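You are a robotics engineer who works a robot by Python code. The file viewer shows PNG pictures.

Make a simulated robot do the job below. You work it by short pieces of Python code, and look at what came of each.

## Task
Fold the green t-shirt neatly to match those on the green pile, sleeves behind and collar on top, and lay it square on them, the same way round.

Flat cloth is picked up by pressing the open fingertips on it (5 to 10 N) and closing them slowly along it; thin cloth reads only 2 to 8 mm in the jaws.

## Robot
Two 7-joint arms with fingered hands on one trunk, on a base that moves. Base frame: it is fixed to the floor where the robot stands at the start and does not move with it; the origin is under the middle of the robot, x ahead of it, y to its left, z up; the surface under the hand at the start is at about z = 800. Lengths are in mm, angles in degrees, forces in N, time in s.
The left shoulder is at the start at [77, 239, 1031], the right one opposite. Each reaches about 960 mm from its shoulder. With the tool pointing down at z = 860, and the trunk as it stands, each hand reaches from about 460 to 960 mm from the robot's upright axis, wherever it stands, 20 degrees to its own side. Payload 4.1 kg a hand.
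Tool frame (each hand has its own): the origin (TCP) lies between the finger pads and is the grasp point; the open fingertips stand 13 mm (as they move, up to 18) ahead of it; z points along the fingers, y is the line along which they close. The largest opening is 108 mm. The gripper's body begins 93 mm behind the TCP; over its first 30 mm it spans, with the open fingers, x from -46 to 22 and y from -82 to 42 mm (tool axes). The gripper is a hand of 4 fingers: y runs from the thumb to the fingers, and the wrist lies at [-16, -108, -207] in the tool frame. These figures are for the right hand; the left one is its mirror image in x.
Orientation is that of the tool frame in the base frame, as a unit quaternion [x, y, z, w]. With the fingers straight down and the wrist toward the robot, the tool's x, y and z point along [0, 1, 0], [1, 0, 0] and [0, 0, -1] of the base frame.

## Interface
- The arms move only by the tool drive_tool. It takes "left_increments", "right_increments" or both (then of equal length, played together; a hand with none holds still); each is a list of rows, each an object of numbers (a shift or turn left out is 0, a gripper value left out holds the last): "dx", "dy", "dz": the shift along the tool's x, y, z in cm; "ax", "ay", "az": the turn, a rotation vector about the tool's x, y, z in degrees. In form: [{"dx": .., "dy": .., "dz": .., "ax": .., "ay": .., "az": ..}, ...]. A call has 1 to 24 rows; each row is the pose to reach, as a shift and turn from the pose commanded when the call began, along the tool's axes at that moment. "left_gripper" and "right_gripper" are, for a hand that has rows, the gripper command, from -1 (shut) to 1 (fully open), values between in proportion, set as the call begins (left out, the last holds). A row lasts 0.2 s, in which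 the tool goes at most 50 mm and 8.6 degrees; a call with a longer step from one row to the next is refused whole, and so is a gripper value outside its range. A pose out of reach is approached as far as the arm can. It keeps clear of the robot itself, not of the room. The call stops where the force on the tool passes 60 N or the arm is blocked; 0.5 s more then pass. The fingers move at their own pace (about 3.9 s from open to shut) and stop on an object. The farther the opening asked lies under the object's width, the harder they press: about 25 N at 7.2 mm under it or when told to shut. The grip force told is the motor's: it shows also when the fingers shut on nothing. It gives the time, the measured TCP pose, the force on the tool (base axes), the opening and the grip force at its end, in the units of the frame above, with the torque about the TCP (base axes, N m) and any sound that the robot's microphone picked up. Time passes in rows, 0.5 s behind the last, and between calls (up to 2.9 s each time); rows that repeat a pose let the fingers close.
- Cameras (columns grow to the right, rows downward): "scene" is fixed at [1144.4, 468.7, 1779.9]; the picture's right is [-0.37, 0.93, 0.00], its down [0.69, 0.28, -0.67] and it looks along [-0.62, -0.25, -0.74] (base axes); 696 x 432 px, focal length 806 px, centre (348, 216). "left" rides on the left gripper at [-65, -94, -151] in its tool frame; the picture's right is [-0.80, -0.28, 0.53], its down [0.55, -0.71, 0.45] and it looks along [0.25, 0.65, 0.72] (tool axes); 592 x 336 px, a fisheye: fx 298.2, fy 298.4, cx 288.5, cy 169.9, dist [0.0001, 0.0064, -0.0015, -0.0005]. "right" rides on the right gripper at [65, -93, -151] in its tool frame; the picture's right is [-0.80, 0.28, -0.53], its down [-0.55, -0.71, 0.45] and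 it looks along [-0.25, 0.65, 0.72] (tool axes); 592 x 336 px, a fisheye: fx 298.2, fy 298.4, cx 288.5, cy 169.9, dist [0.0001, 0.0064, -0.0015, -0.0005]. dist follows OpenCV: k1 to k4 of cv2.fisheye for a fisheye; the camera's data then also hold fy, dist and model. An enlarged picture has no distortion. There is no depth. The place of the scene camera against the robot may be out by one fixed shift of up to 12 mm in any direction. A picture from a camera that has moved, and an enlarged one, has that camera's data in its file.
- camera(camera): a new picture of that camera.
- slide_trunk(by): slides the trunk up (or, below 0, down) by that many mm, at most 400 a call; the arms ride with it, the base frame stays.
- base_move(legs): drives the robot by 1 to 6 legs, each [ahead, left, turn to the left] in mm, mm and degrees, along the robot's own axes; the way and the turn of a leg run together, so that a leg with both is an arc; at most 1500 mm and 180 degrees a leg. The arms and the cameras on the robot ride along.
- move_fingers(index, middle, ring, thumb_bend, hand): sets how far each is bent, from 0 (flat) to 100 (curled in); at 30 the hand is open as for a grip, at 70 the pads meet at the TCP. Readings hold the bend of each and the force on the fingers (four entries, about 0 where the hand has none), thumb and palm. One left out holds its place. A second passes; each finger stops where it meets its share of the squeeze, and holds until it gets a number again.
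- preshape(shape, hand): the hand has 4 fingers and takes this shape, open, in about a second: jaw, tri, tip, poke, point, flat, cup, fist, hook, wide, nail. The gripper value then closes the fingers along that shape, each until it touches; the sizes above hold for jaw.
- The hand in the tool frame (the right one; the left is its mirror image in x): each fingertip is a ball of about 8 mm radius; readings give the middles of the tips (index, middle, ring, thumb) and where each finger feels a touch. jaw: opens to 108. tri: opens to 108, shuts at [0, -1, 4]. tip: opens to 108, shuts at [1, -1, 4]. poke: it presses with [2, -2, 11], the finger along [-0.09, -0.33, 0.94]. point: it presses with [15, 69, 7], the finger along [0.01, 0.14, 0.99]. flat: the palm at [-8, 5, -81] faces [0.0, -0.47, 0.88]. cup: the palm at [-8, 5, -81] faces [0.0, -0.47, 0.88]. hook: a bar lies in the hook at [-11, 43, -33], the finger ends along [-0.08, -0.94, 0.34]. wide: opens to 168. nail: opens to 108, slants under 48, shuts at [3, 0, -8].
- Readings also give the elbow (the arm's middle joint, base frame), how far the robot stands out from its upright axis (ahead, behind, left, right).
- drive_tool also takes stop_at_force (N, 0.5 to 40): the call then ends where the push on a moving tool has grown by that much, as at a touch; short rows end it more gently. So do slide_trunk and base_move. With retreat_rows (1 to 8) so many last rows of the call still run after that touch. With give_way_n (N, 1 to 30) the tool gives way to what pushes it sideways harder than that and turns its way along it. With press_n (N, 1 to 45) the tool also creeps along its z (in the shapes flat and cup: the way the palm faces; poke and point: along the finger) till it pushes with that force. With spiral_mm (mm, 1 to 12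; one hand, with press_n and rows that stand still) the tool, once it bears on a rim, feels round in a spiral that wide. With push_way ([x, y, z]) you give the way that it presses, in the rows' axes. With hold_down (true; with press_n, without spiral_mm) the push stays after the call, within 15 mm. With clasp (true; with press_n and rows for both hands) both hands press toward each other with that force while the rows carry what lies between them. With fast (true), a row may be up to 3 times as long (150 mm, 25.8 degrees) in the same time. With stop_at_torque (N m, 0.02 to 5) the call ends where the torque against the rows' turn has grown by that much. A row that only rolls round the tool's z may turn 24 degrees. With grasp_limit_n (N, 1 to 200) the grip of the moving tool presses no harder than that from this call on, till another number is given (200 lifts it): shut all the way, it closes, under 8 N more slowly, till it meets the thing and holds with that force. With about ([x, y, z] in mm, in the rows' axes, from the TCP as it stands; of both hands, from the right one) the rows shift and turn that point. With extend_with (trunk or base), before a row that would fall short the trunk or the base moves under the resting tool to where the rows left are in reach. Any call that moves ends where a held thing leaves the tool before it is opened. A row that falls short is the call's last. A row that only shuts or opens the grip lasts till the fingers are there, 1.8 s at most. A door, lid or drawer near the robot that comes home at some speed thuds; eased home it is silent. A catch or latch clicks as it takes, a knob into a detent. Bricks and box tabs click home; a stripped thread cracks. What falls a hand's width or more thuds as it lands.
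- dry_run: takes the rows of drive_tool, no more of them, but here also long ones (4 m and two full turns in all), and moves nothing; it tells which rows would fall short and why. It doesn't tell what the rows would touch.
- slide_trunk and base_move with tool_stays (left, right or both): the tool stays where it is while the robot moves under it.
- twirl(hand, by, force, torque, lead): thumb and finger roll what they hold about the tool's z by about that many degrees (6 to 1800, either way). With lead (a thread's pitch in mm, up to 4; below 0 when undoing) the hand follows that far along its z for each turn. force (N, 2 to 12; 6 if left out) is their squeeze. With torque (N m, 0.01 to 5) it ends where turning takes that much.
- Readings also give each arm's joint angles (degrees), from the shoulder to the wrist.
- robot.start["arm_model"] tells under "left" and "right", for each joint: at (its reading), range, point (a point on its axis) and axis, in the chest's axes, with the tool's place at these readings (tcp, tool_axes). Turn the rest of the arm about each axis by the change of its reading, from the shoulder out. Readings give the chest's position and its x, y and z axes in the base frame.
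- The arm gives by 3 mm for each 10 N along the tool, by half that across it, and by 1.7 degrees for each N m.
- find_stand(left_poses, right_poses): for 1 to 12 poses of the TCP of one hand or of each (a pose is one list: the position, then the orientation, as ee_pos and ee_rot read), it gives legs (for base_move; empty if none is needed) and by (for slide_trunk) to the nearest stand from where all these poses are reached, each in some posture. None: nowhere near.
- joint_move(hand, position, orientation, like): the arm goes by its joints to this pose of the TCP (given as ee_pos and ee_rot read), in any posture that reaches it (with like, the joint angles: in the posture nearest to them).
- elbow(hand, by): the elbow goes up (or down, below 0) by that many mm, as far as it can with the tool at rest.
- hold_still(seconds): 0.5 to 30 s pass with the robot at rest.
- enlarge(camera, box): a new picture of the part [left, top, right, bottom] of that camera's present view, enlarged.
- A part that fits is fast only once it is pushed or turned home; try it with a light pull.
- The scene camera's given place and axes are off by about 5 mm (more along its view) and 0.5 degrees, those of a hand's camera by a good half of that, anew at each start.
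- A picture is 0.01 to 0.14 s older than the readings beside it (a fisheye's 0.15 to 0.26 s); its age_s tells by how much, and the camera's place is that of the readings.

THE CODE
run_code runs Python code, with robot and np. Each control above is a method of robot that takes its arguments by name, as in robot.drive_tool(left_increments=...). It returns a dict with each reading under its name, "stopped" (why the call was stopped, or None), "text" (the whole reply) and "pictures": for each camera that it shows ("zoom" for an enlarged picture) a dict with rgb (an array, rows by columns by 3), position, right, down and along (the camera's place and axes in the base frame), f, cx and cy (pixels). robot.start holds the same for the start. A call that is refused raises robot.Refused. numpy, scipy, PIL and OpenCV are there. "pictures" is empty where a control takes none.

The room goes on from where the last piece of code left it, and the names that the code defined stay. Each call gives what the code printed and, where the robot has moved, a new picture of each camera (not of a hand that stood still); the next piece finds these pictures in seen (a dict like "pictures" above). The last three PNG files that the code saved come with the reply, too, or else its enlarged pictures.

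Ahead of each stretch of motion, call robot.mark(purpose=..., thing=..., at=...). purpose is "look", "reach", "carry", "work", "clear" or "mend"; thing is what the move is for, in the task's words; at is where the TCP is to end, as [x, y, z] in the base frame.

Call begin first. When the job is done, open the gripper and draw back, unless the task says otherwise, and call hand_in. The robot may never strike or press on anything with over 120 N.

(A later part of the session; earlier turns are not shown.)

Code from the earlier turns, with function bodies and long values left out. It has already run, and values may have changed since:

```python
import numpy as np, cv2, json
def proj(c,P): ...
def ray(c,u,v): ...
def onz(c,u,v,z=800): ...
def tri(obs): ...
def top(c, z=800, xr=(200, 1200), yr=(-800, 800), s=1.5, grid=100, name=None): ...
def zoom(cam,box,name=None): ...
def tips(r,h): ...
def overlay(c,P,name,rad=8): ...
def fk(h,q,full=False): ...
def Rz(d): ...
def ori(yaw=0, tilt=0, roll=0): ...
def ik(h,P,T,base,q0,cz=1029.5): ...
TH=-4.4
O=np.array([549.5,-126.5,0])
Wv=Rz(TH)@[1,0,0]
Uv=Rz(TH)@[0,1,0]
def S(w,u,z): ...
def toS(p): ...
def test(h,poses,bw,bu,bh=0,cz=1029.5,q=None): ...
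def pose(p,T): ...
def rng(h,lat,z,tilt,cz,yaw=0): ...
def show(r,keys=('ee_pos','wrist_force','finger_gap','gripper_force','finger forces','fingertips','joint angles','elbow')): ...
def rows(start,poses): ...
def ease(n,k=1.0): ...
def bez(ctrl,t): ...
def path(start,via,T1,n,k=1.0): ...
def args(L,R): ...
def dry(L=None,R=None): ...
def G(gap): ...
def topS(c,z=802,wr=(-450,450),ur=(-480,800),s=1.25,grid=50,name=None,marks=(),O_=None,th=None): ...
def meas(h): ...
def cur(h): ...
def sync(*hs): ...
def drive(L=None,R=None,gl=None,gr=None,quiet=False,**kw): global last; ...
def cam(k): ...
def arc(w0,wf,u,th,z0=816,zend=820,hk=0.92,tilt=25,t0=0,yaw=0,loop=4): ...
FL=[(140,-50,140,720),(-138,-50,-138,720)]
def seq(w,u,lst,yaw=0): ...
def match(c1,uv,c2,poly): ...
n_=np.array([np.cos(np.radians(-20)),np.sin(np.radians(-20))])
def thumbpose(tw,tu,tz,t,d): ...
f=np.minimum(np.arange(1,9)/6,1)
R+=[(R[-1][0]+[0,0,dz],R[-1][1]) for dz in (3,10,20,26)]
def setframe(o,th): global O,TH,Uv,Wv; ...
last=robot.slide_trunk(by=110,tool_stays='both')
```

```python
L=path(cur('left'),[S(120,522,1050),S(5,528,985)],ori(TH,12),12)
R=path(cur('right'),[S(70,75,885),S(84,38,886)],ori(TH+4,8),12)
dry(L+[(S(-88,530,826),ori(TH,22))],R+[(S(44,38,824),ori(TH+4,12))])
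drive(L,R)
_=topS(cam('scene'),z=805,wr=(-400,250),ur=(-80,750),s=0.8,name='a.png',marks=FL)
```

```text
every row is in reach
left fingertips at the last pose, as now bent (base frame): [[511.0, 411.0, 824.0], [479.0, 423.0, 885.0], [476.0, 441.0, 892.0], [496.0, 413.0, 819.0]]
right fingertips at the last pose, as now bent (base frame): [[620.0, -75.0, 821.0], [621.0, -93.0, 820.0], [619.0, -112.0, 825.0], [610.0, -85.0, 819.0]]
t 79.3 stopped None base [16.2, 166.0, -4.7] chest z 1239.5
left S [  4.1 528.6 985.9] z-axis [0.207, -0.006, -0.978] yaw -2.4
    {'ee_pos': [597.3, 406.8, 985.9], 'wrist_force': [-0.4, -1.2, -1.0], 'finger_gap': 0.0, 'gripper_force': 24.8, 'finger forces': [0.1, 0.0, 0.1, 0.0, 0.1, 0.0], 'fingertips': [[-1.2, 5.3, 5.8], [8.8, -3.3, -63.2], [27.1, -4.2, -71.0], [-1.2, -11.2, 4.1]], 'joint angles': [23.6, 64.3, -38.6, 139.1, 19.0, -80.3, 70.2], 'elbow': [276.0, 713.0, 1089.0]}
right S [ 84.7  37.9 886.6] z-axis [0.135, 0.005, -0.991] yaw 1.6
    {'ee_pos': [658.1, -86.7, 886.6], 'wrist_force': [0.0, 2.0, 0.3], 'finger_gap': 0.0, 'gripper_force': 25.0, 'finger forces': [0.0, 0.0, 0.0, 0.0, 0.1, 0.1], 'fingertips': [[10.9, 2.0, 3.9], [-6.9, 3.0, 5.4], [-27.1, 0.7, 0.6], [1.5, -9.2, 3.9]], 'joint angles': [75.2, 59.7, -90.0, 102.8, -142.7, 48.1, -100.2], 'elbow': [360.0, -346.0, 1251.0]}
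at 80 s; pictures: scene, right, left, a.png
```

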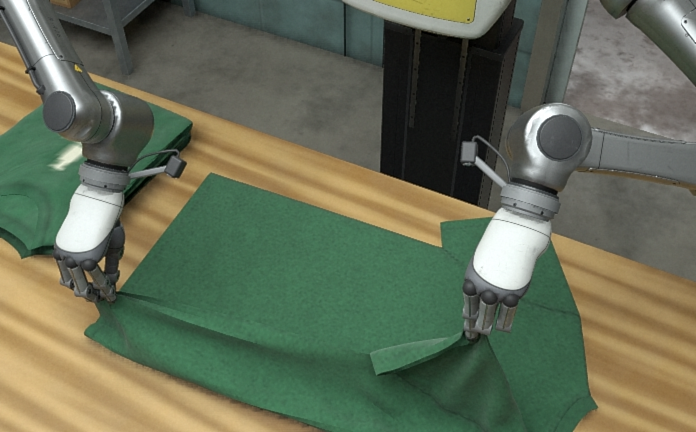

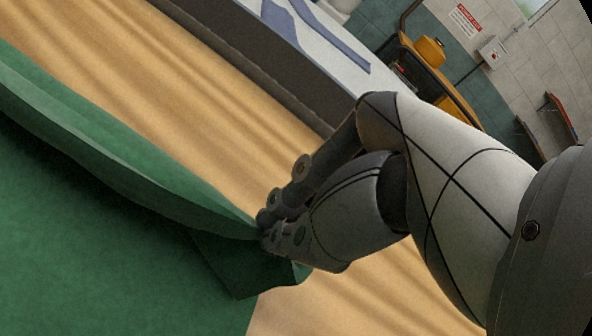

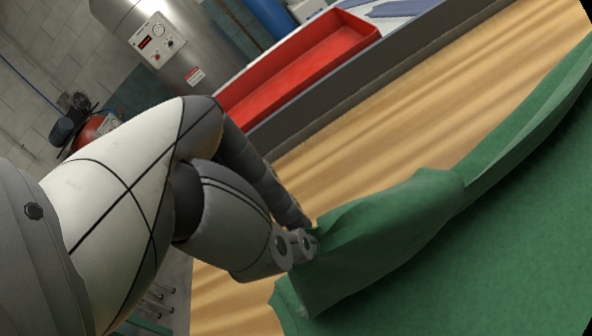

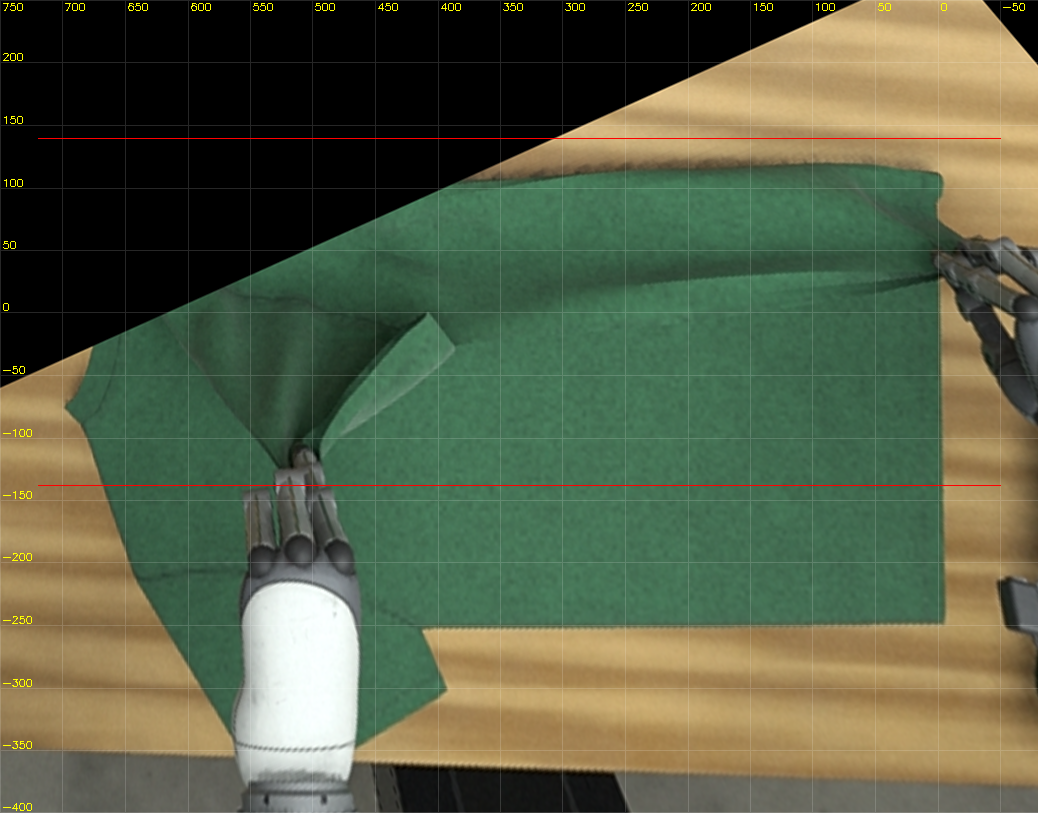

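```python
L=path(cur('left'),[S(-62,529,925),S(-72,530,836)],ori(TH,22),10)
R=path(cur('right'),[S(56,38,862),S(52,38,828)],ori(TH+4,12),10)
drive(L,R)
_=topS(cam('scene'),z=810,wr=(-300,250),ur=(-80,750),s=0.8,name='a.png',marks=FL)
_=topS(cam('left'),z=810,wr=(-150,250),ur=(-80,750),s=0.8,name='b.png',marks=FL)
_=topS(cam('right'),z=810,wr=(-100,250),ur=(-80,750),s=0.8,name='c.png',marks=FL)
```

```text
t 82.4 stopped None base [16.2, 166.0, -4.7] chest z 1240.8
left S [-72.8 531.2 837.4] z-axis [0.371, -0.009, -0.929] yaw -2.2
    {'ee_pos': [520.5, 412.5, 837.4], 'wrist_force': [1.2, -1.9, 0.1], 'finger_gap': 0.0, 'gripper_force': 25.4, 'finger forces': [0.0, 0.0, 0.0, 0.1, 0.0, 0.0], 'fingertips': [[-1.2, 5.3, 5.8], [8.8, -3.3, -63.2], [27.1, -4.2, -71.0], [-1.2, -11.2, 4.1]], 'joint angles': [-3.0, 55.4, -45.9, 129.0, -25.6, -60.0, 79.6], 'elbow': [137.0, 701.0, 1005.0]}
right S [ 51.9  37.3 828.3] z-axis [0.205, 0.003, -0.979] yaw 1.9
    {'ee_pos': [625.3, -86.0, 828.3], 'wrist_force': [-0.3, 1.0, 2.5], 'finger_gap': 0.0, 'gripper_force': 25.4, 'finger forces': [0.0, 0.0, 0.0, 0.1, 0.0, 0.0], 'fingertips': [[10.9, 2.0, 3.9], [-6.9, 3.0, 5.4], [-27.4, -0.2, 1.0], [1.5, -9.2, 3.9]], 'joint angles': [65.3, 58.3, -87.8, 107.9, -160.6, 52.3, -90.6], 'elbow': [346.0, -354.0, 1198.0]}
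at 83 s; pictures: scene, right, left, a.png, b.png, c.png
```

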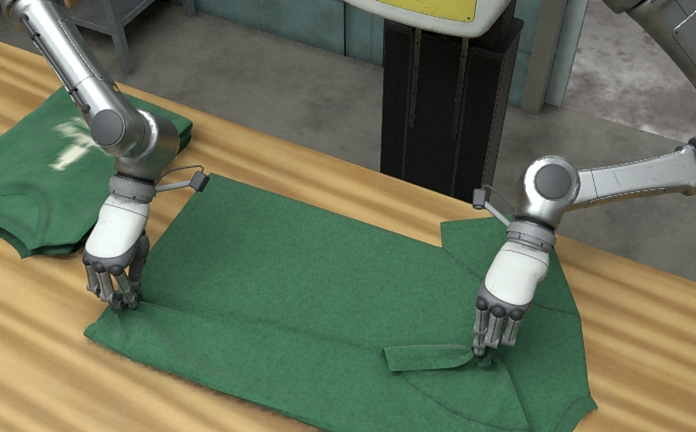

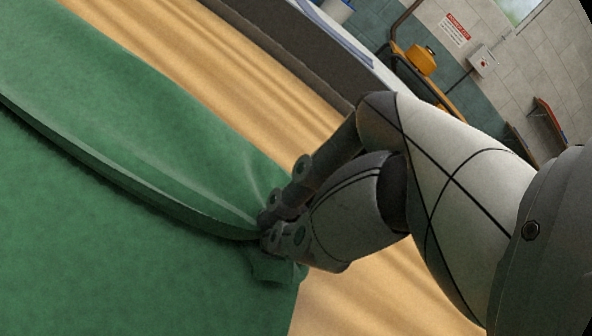

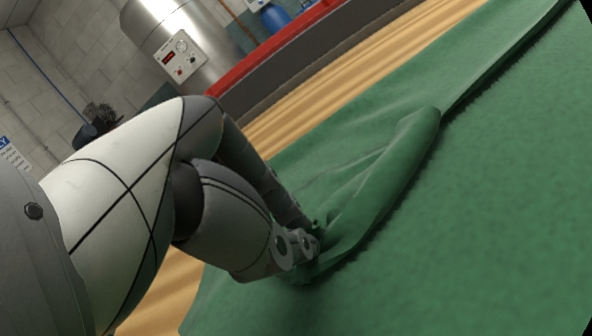

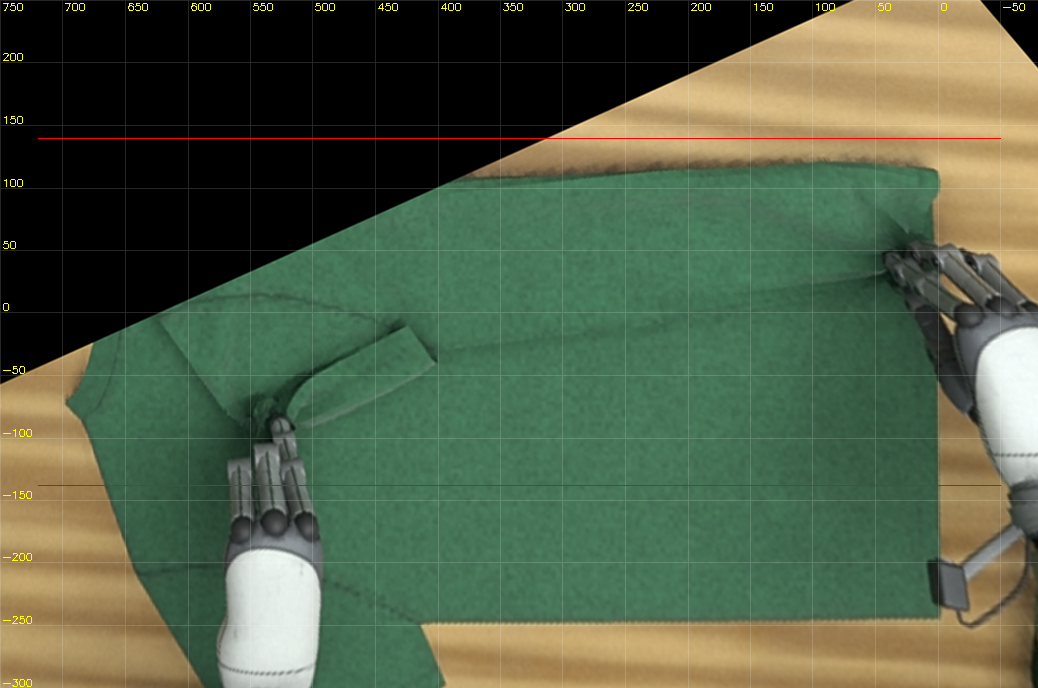

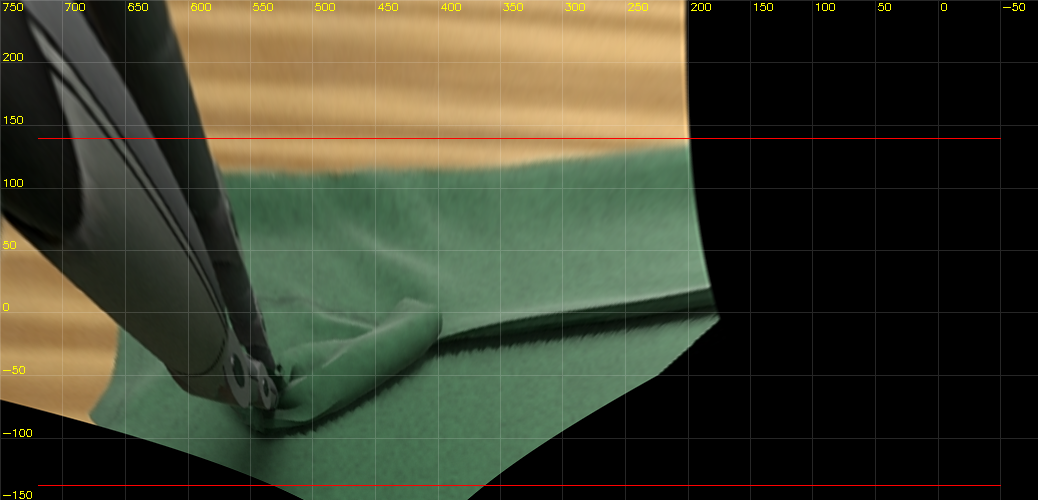

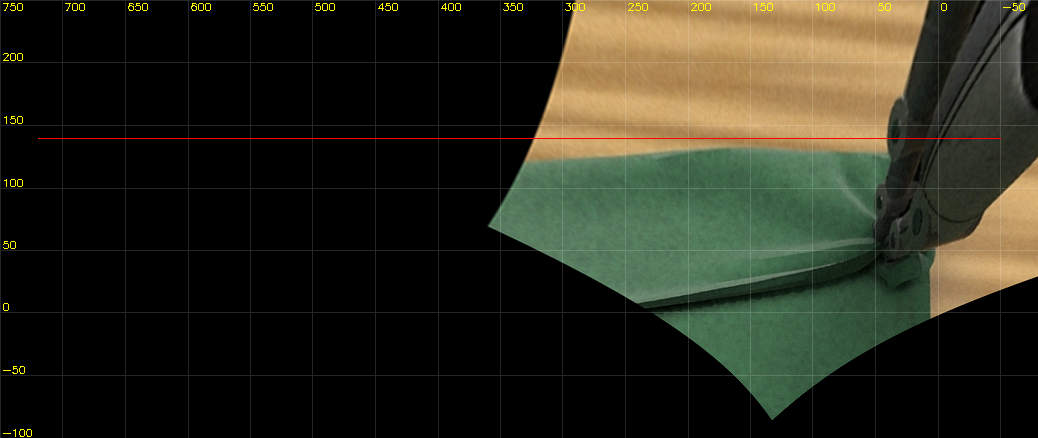

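```python
robot.mark(purpose='mend',thing='lay the far flap of the green t-shirt on its fold line',at=[float(v) for v in S(-90,530,825)])
L=path(cur('left'),[S(20,528,960),S(120,526,1030),S(180,526,1022)],ori(TH,-3),13)
R=path(cur('right'),[S(90,38,880),S(135,38,905),S(165,38,900)],ori(TH+4,0),13)
drive(L,R,quiet=True)
Pb={k:cam(k) for k in ('scene','left','right')}
L=path(cur('left'),[S(135,527,1035),S(100,528,1005),S(20,529,925)],ori(TH,12),11)
R=path(cur('right'),[S(138,38,905),S(122,38,893),S(88,38,860)],ori(TH+4,8),11)
drive(L,R)
_=topS(Pb['scene'],z=810,wr=(-300,250),ur=(-80,750),s=0.8,name='a.png',marks=FL)
_=topS(cam('scene'),z=810,wr=(-300,250),ur=(-80,750),s=0.8,name='b.png',marks=FL)
_=topS(cam('left'),z=810,wr=(-150,250),ur=(-80,750),s=0.8,name='c.png',marks=FL)
```

```text
t 89.2 stopped None base [16.2, 166.0, -4.7] chest z 1239.8
left S [ 19.8 530.  926.2] z-axis [0.203, -0.004, -0.979] yaw -2.4
    {'ee_pos': [613.0, 407.6, 926.2], 'wrist_force': [-1.0, -1.2, -1.0], 'finger_gap': 0.0, 'gripper_force': 24.7, 'finger forces': [0.0, 0.0, 0.0, 0.0, 0.0, 0.0], 'fingertips': [[-1.9, 3.3, 3.8], [8.8, -3.3, -63.2], [27.1, -4.2, -71.0], [-1.2, -11.2, 4.1]], 'joint angles': [20.9, 60.9, -43.1, 131.4, 11.7, -73.4, 70.1], 'elbow': [266.0, 702.0, 1062.0]}
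right S [ 88.4  37.7 861. ] z-axis [0.13, 0.005, -0.992] yaw 1.5
    {'ee_pos': [661.8, -87.1, 861.0], 'wrist_force': [1.2, -0.6, 1.5], 'finger_gap': 0.0, 'gripper_force': 25.0, 'finger forces': [0.0, 0.0, 0.0, 0.1, 0.0, 0.0], 'fingertips': [[10.9, 2.0, 3.9], [-6.9, 3.0, 5.4], [-27.4, -0.2, 1.0], [1.5, -9.2, 3.9]], 'joint angles': [73.8, 57.5, -91.2, 100.0, -144.9, 46.6, -98.9], 'elbow': [366.0, -339.0, 1237.0]}
at 90 s; pictures: scene, right, left, a.png, b.png, c.png
```

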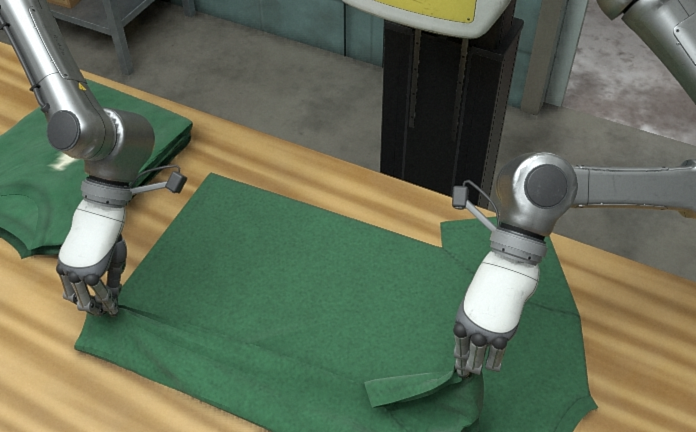

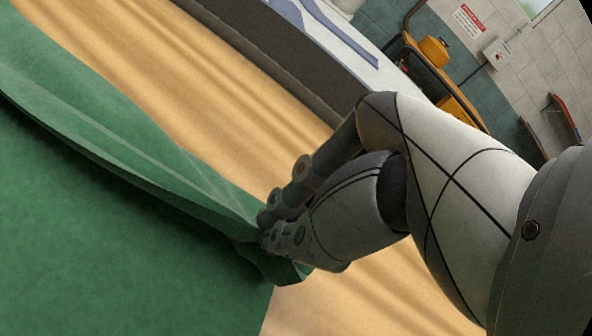

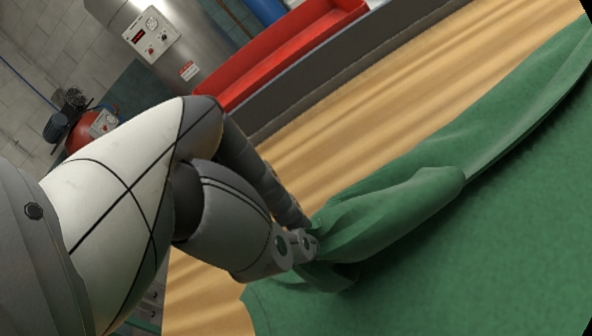

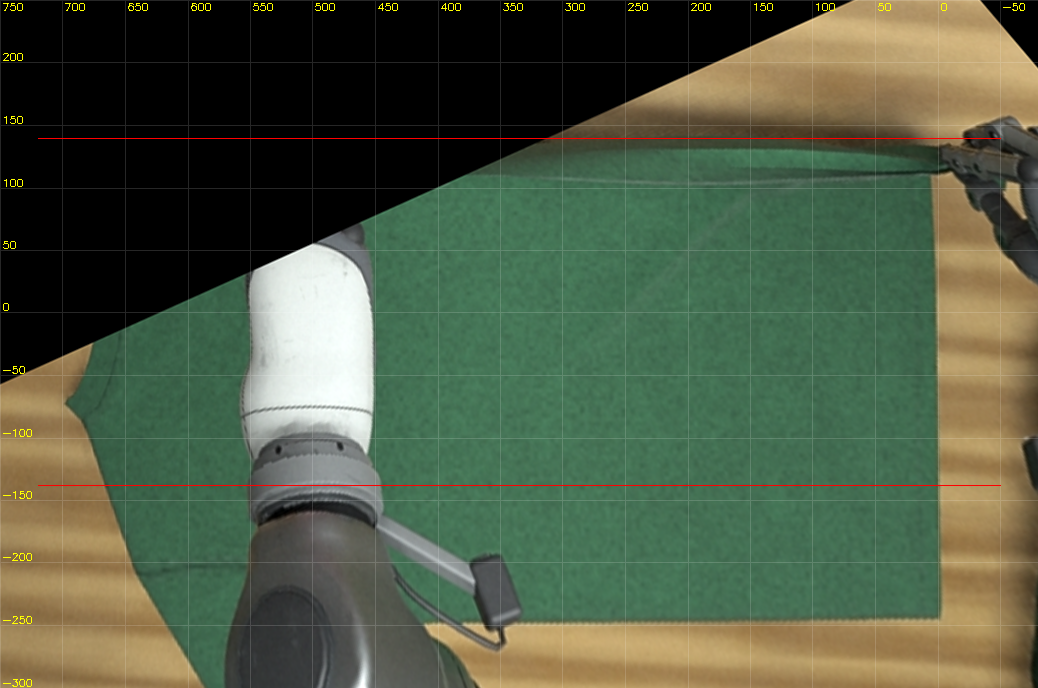

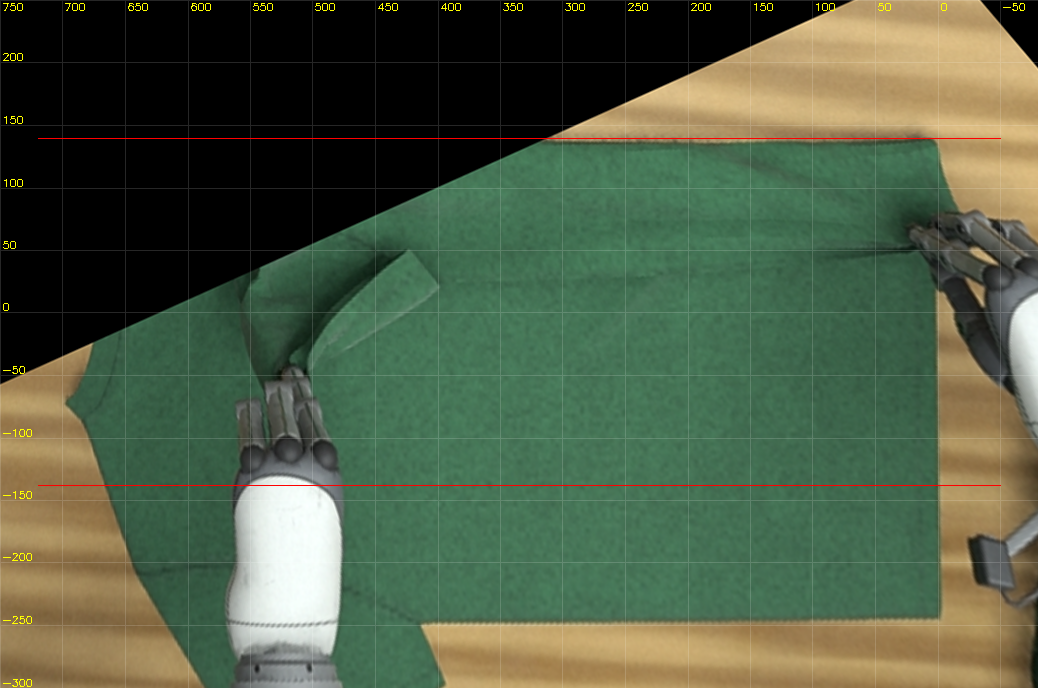

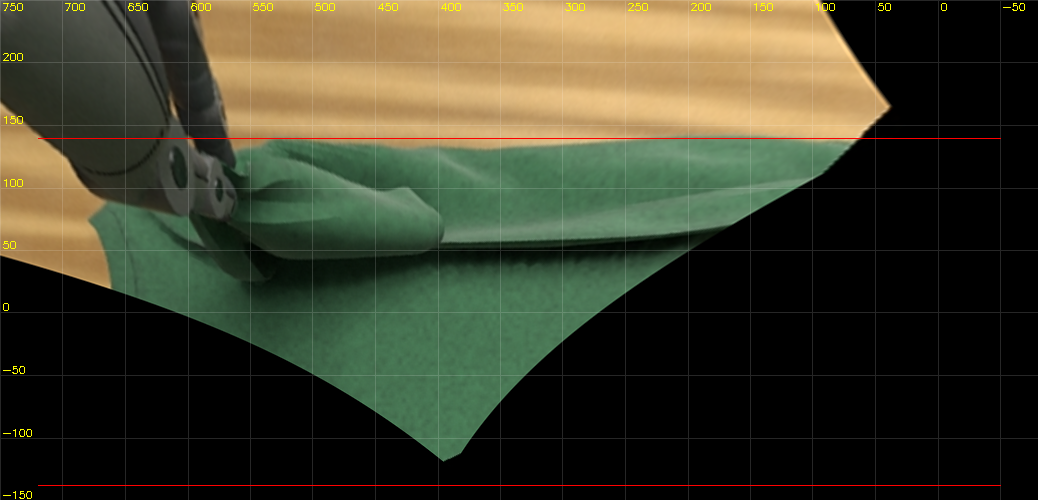

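```python
L=path(cur('left'),[S(-40,532,866),S(-88,534,828)],ori(TH-8,24),10)
R=path(cur('right'),[S(64,38,838),S(47,38,825)],ori(TH+4,12),10)
drive(L,R)
_=topS(cam('scene'),z=810,wr=(-300,250),ur=(-80,750),s=0.8,name='b.png',marks=FL)
_=topS(cam('left'),z=810,wr=(-150,250),ur=(-80,750),s=0.8,name='c.png',marks=FL)
```

```text
t 92.5 stopped None base [16.2, 166.0, -4.7] chest z 1239.9
left S [-89.1 535.2 830. ] z-axis [0.397, -0.072, -0.915] yaw -10.3
    {'ee_pos': [504.4, 417.1, 830.0], 'wrist_force': [0.3, -1.4, 0.4], 'finger_gap': 0.0, 'gripper_force': 24.9, 'finger forces': [0.0, 0.0, 0.0, 0.0, 0.0, 0.0], 'fingertips': [[-1.8, 4.5, 5.4], [8.8, -3.3, -63.2], [27.1, -4.2, -71.0], [-1.2, -11.2, 4.1]], 'joint angles': [-10.0, 57.0, -40.8, 127.5, -28.6, -45.7, 77.6], 'elbow': [100.0, 711.0, 1015.0]}
right S [ 47.3  37.4 825.9] z-axis [0.204, 0.005, -0.979] yaw 1.9
    {'ee_pos': [620.7, -85.7, 825.9], 'wrist_force': [0.6, 0.3, 0.8], 'finger_gap': 0.0, 'gripper_force': 24.8, 'finger forces': [0.0, 0.0, 0.1, 0.0, 0.1, 0.1], 'fingertips': [[10.9, 2.0, 3.9], [-6.9, 3.0, 5.4], [-27.4, -0.2, 1.0], [1.5, -9.2, 3.9]], 'joint angles': [66.3, 58.3, -89.6, 108.6, -161.2, 52.5, -88.8], 'elbow': [348.0, -353.0, 1201.0]}
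at 93 s; pictures: scene, right, left, b.png, c.png
```

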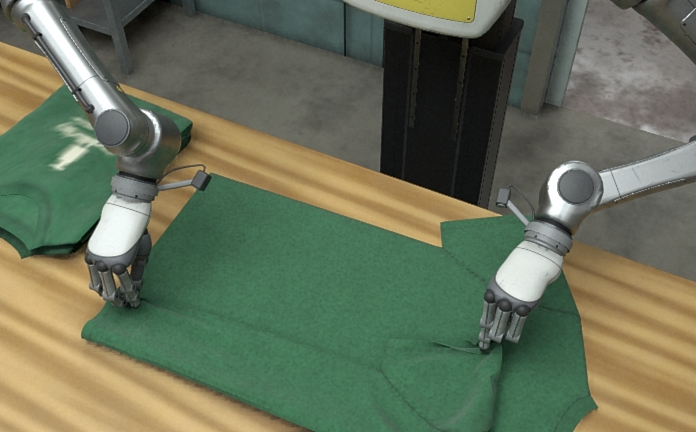

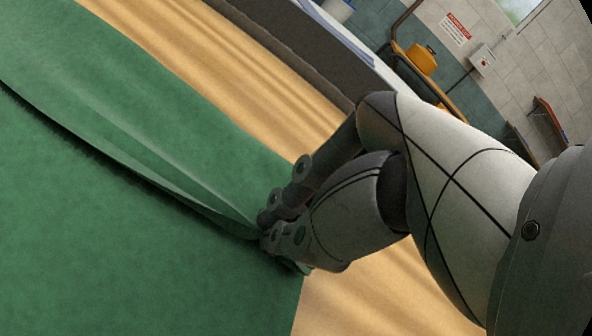

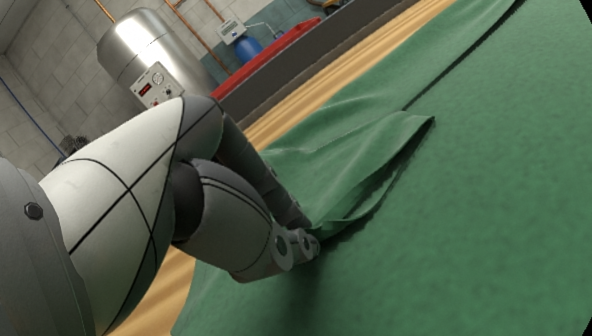

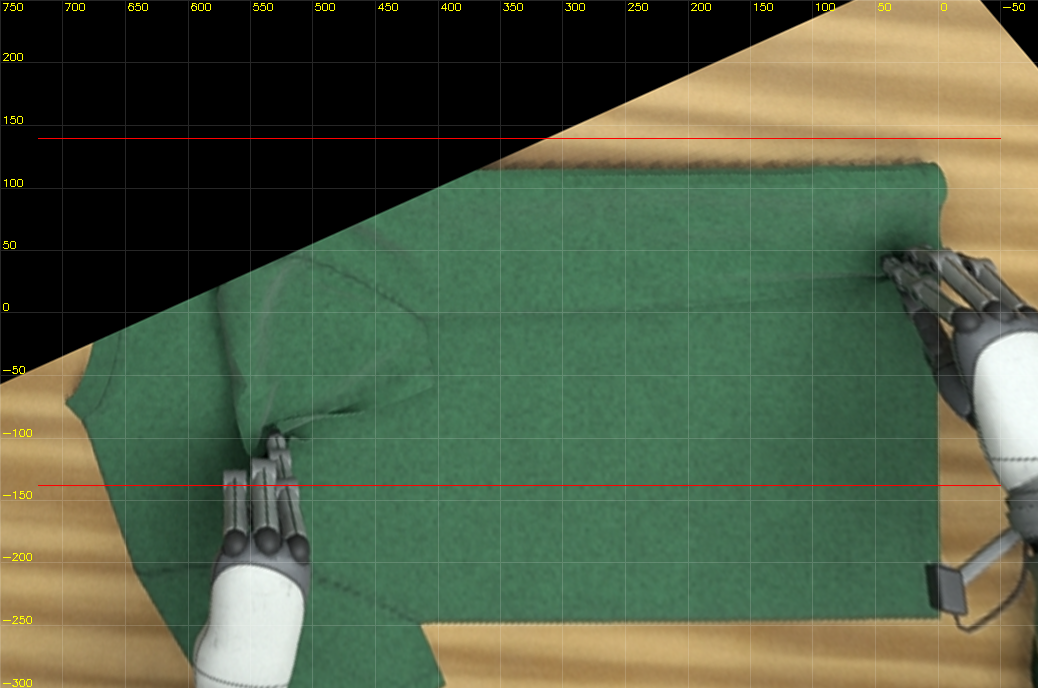

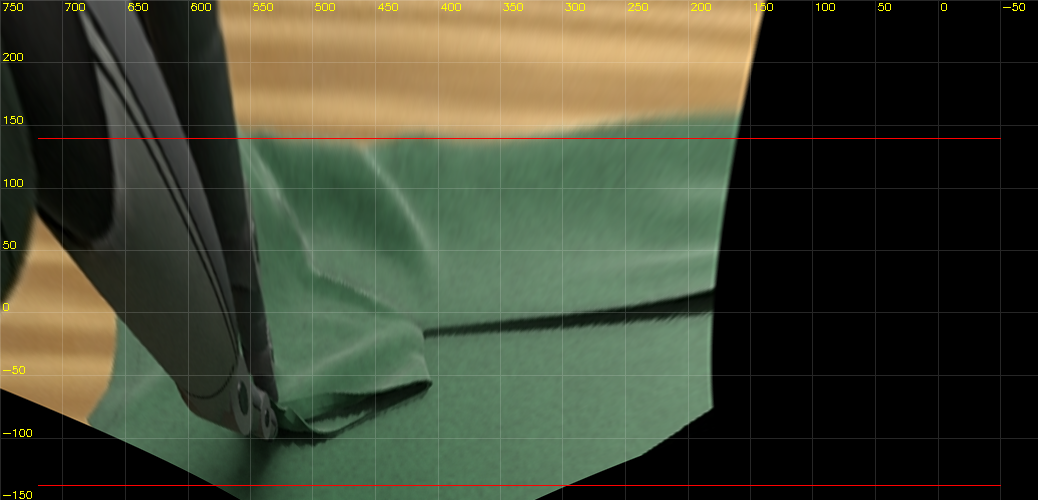

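```python
L=path(cur('left'),[S(-40,530,880),S(10,526,895),S(-50,526,850),S(-56,526,828)],ori(TH-4,20),14)
R=path(cur('right'),[S(75,38,852),S(115,38,862),S(80,38,838),S(74,38,824)],ori(TH+4,10),14)
drive(L,R)
_=topS(cam('scene'),z=810,wr=(-300,250),ur=(-80,750),s=0.8,name='a.png',marks=FL)
_=topS(cam('left'),z=810,wr=(-150,250),ur=(-80,750),s=0.8,name='b.png',marks=FL)
_=topS(cam('right'),z=810,wr=(-100,250),ur=(-80,750),s=0.8,name='c.png',marks=FL)
```

```text
t 95.8 stopped None base [16.2, 166.0, -4.7] chest z 1240.0
left S [-56.8 527.  829.3] z-axis [0.337, -0.036, -0.941] yaw -6.2
    {'ee_pos': [536.4, 407.6, 829.3], 'wrist_force': [1.0, -1.1, 1.3], 'finger_gap': 0.0, 'gripper_force': 24.8, 'finger forces': [0.1, 0.1, 0.1, 0.0, 0.0, 0.0], 'fingertips': [[-1.8, 4.5, 5.4], [8.8, -3.3, -63.2], [27.1, -4.2, -71.0], [-1.2, -11.2, 4.1]], 'joint angles': [-0.9, 55.6, -44.9, 127.0, -19.5, -55.6, 75.3], 'elbow': [150.0, 700.0, 1005.0]}
right S [ 73.8  37.8 824.8] z-axis [0.172, 0.003, -0.985] yaw 1.7
    {'ee_pos': [647.2, -86.4, 824.8], 'wrist_force': [0.0, 1.7, 1.0], 'finger_gap': 0.0, 'gripper_force': 24.5, 'finger forces': [0.0, 0.0, 0.0, 0.1, 0.1, 0.1], 'fingertips': [[10.9, 2.0, 3.9], [-6.9, 3.0, 5.4], [-27.4, -0.2, 1.0], [1.5, -9.2, 3.9]], 'joint angles': [68.6, 56.2, -90.4, 101.9, -155.3, 48.3, -92.7], 'elbow': [361.0, -340.0, 1207.0]}
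at 96 s; pictures: scene, right, left, a.png, b.png, c.png
```

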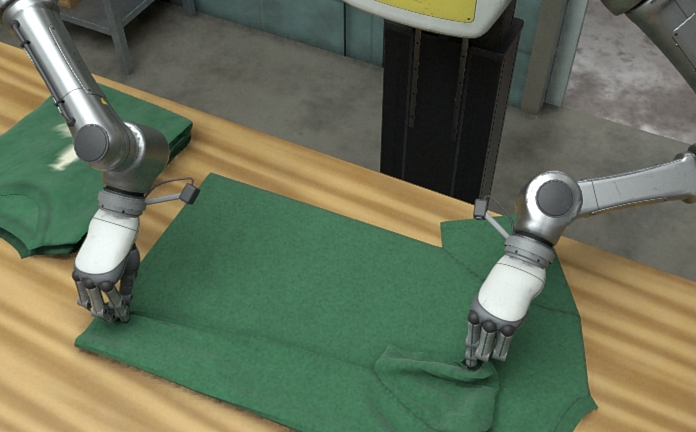

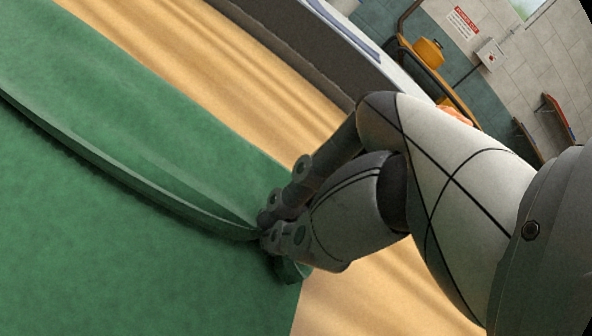

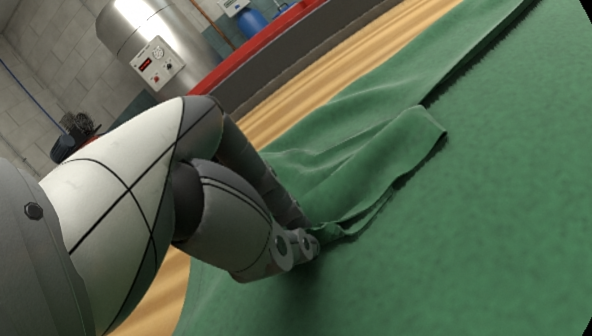

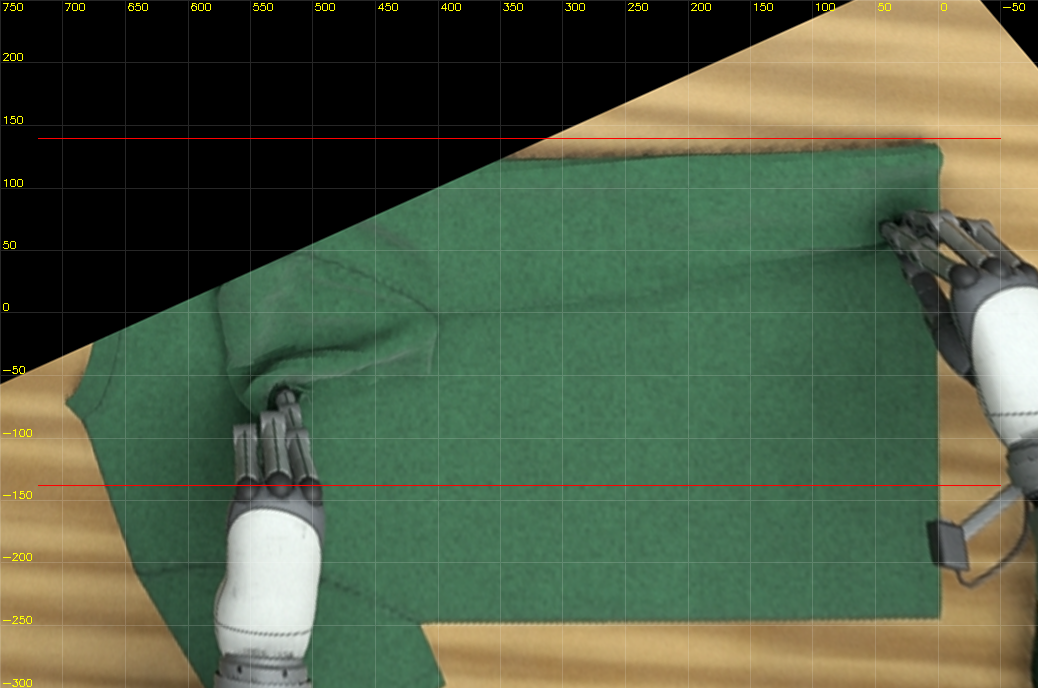

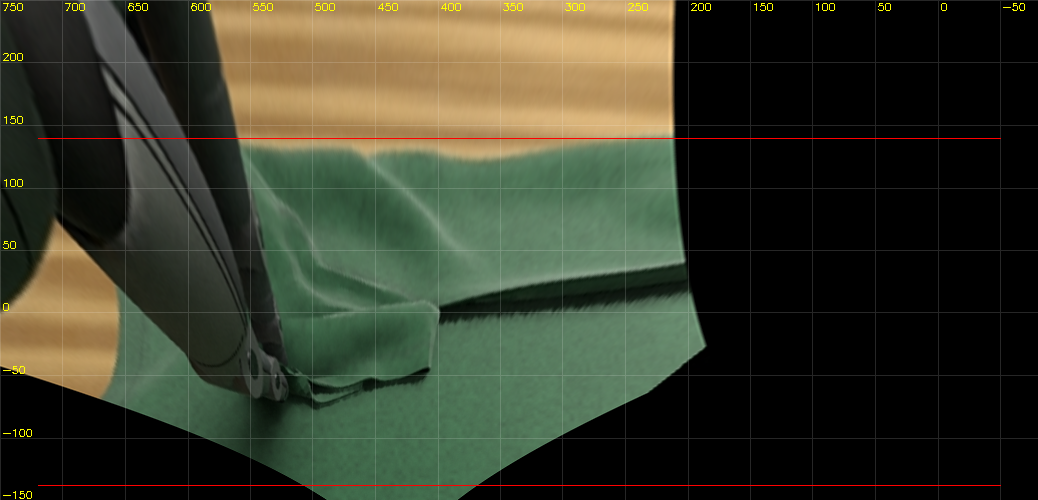

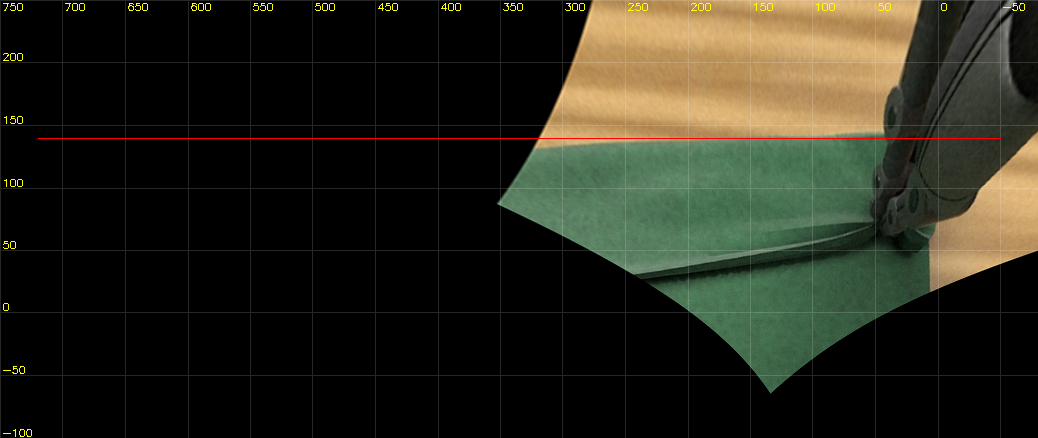

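```python
robot.mark(purpose='mend',thing='lay the far flap of the green t-shirt on its fold line',at=[float(v) for v in S(-50,518,828)])
L=path(cur('left'),[S(20,522,945),S(120,518,1025),S(185,518,1018)],ori(TH,-3),12)
R=path(cur('right'),[S(100,38,872),S(140,38,898),S(168,38,893)],ori(TH+4,0),12)
drive(L,R,quiet=True)
Pb={k:cam(k) for k in ('scene','left','right')}
L=path(cur('left'),[S(125,518,1025),S(70,518,965),S(-5,518,880),S(-38,518,845)],ori(TH-3,20),15)
R=path(cur('right'),[S(138,38,895),S(115,38,875),S(88,38,842),S(77,38,831)],ori(TH+4,10),15)
drive(L,R)
_=topS(Pb['left'],z=810,wr=(-150,350),ur=(-80,750),s=0.8,name='a.png',marks=FL)
_=topS(cam('scene'),z=810,wr=(-300,250),ur=(-80,750),s=0.8,name='b.png',marks=FL)
_=topS(cam('left'),z=810,wr=(-150,250),ur=(-80,750),s=0.8,name='c.png',marks=FL)
```

```text
t 102.9 stopped None base [16.2, 166.0, -4.7] chest z 1240.0
left S [-38.6 518.9 846.9] z-axis [0.334, -0.027, -0.942] yaw -5.5
    {'ee_pos': [554.2, 398.8, 846.9], 'wrist_force': [-0.4, -0.5, -0.8], 'finger_gap': 0.0, 'gripper_force': 24.9, 'finger forces': [0.1, 0.1, 0.0, 0.0, 0.1, 0.0], 'fingertips': [[-1.6, 4.0, 5.1], [8.8, -3.3, -63.2], [27.1, -4.2, -71.0], [-1.2, -11.2, 4.1]], 'joint angles': [4.0, 55.8, -46.4, 128.1, -15.8, -60.0, 74.8], 'elbow': [178.0, 698.0, 1009.0]}
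right S [ 76.9  38.  831.4] z-axis [0.172, 0.008, -0.985] yaw 1.9
    {'ee_pos': [650.3, -86.3, 831.4], 'wrist_force': [0.0, 1.4, 0.7], 'finger_gap': 0.0, 'gripper_force': 25.2, 'finger forces': [0.1, 0.0, 0.0, 0.1, 0.0, 0.1], 'fingertips': [[10.9, 2.0, 3.9], [-6.9, 3.0, 5.4], [-27.4, -0.2, 1.0], [1.5, -9.2, 3.9]], 'joint angles': [69.9, 56.5, -91.2, 101.9, -154.5, 47.9, -92.5], 'elbow': [363.0, -340.0, 1214.0]}
at 103 s; pictures: scene, right, left, a.png, b.png, c.png
```

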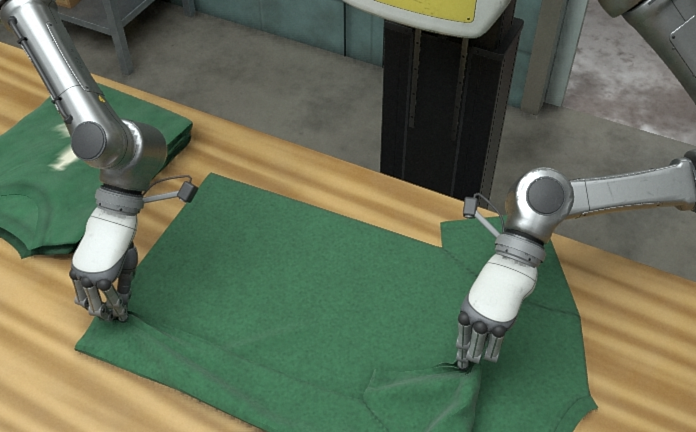

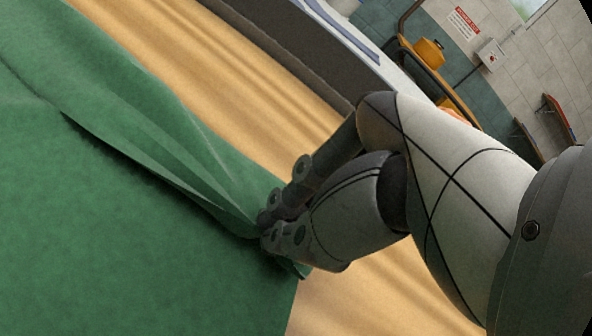

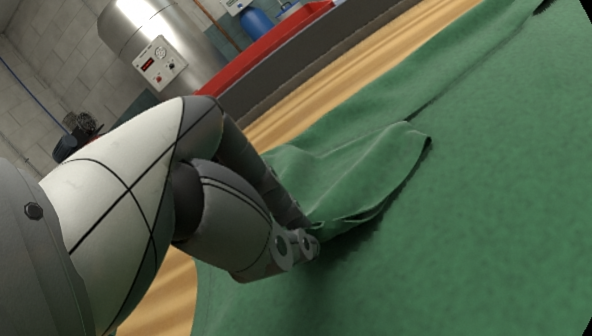

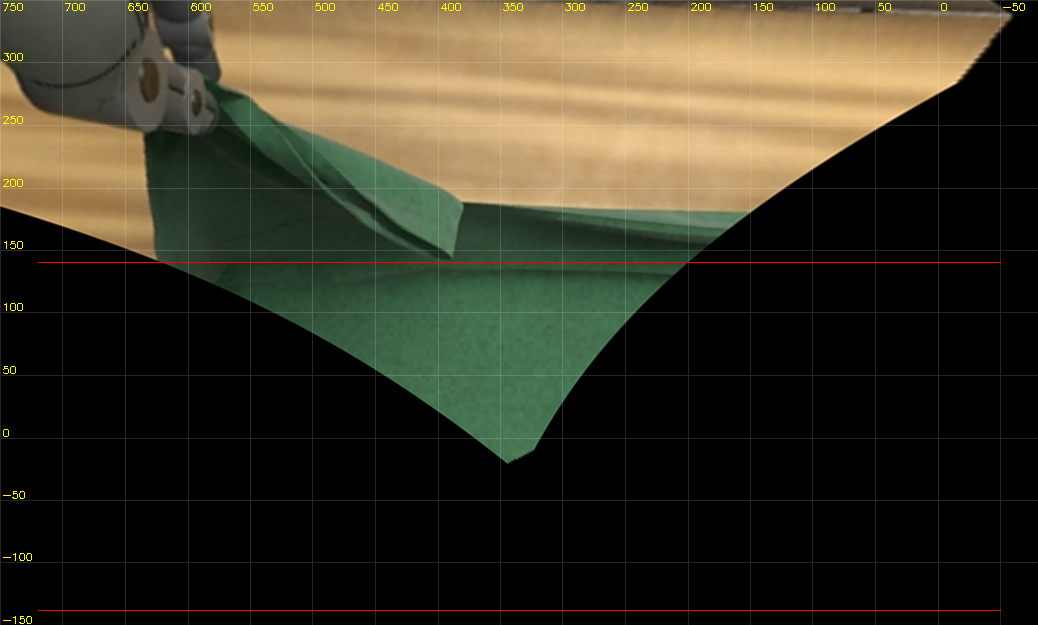

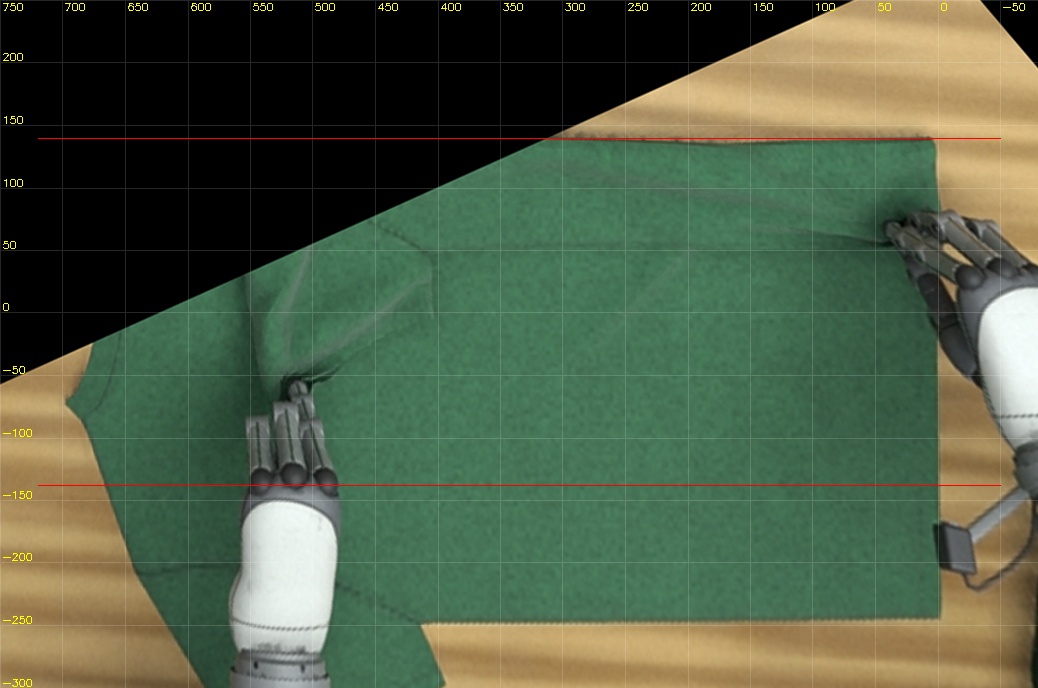

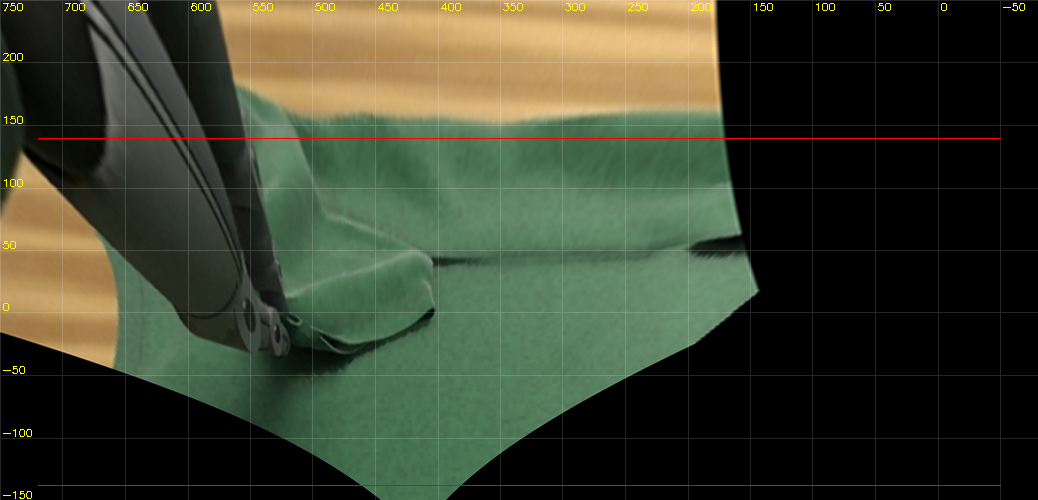

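```python
L=path(cur('left'),[S(-58,521,836),S(-64,522,828)],ori(TH-3,20),5)
R=path(cur('right'),[S(70,38,825)],ori(TH+4,10),5)
drive(L,R,quiet=True)
Pb={k:cam(k) for k in ('scene','left','right')}
robot.mark(purpose='clear',thing='far flap of the green t-shirt',at=[float(v) for v in S(-100,560,930)])
lst=[(0,0,828,20),(-1,0,830,19),(-3,0,832,18),(-6,0,835,16),(-10,0,840,14),(-15,2,850,12),(-21,8,866,9),(-27,18,886,6),(-32,30,906,3),(-35,40,922,1),(-36,45,930,0)]
L=seq(-64,522,lst); R=seq(70,38,[(a,0,c-2,d*0.5) for a,b,c,d in lst],yaw=3)
drive(L,R,G(36),G(36))
_=topS(cam('scene'),z=810,wr=(-400,250),ur=(-80,750),s=0.8,name='a.png',marks=FL)
_=topS(cam('left'),z=810,wr=(-150,250),ur=(-80,750),s=0.8,name='c.png',marks=FL)
```

```text
t 108.4 stopped None base [16.2, 166.0, -4.7] chest z 1240.0
left S [-100.3  567.3  931.4] z-axis [0.0, 0.006, -1.0] yaw -2.1
    {'ee_pos': [494.5, 449.7, 931.4], 'wrist_force': [1.5, -1.5, -1.7], 'finger_gap': 38.0, 'gripper_force': 0.1, 'finger forces': [0.0, 0.1, 0.0, 0.0, 0.1, 0.1], 'fingertips': [[0.4, 26.1, 4.3], [9.0, -3.9, -52.4], [27.2, -8.5, -60.1], [1.7, -25.9, 2.7]], 'joint angles': [5.1, 11.0, 2.3, 144.1, 8.4, -111.8, 10.2], 'elbow': [180.0, 466.0, 869.0]}
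right S [ 34.   36.5 928.9] z-axis [-0.003, -0.0, -1.0] yaw 0.8
    {'ee_pos': [607.4, -86.1, 928.9], 'wrist_force': [1.4, 0.1, -0.4], 'finger_gap': 37.6, 'gripper_force': 0.1, 'finger forces': [0.0, 0.1, 0.1, 0.1, 0.1, 0.0], 'fingertips': [[8.7, 26.3, 3.3], [-9.7, 24.8, 3.3], [-26.8, 26.3, 0.2], [-1.9, -27.2, 3.3]], 'joint angles': [83.7, 64.0, -94.7, 108.9, -127.8, 51.3, -104.4], 'elbow': [349.0, -353.0, 1302.0]}
at 108 s; pictures: scene, right, left, a.png, c.png
```

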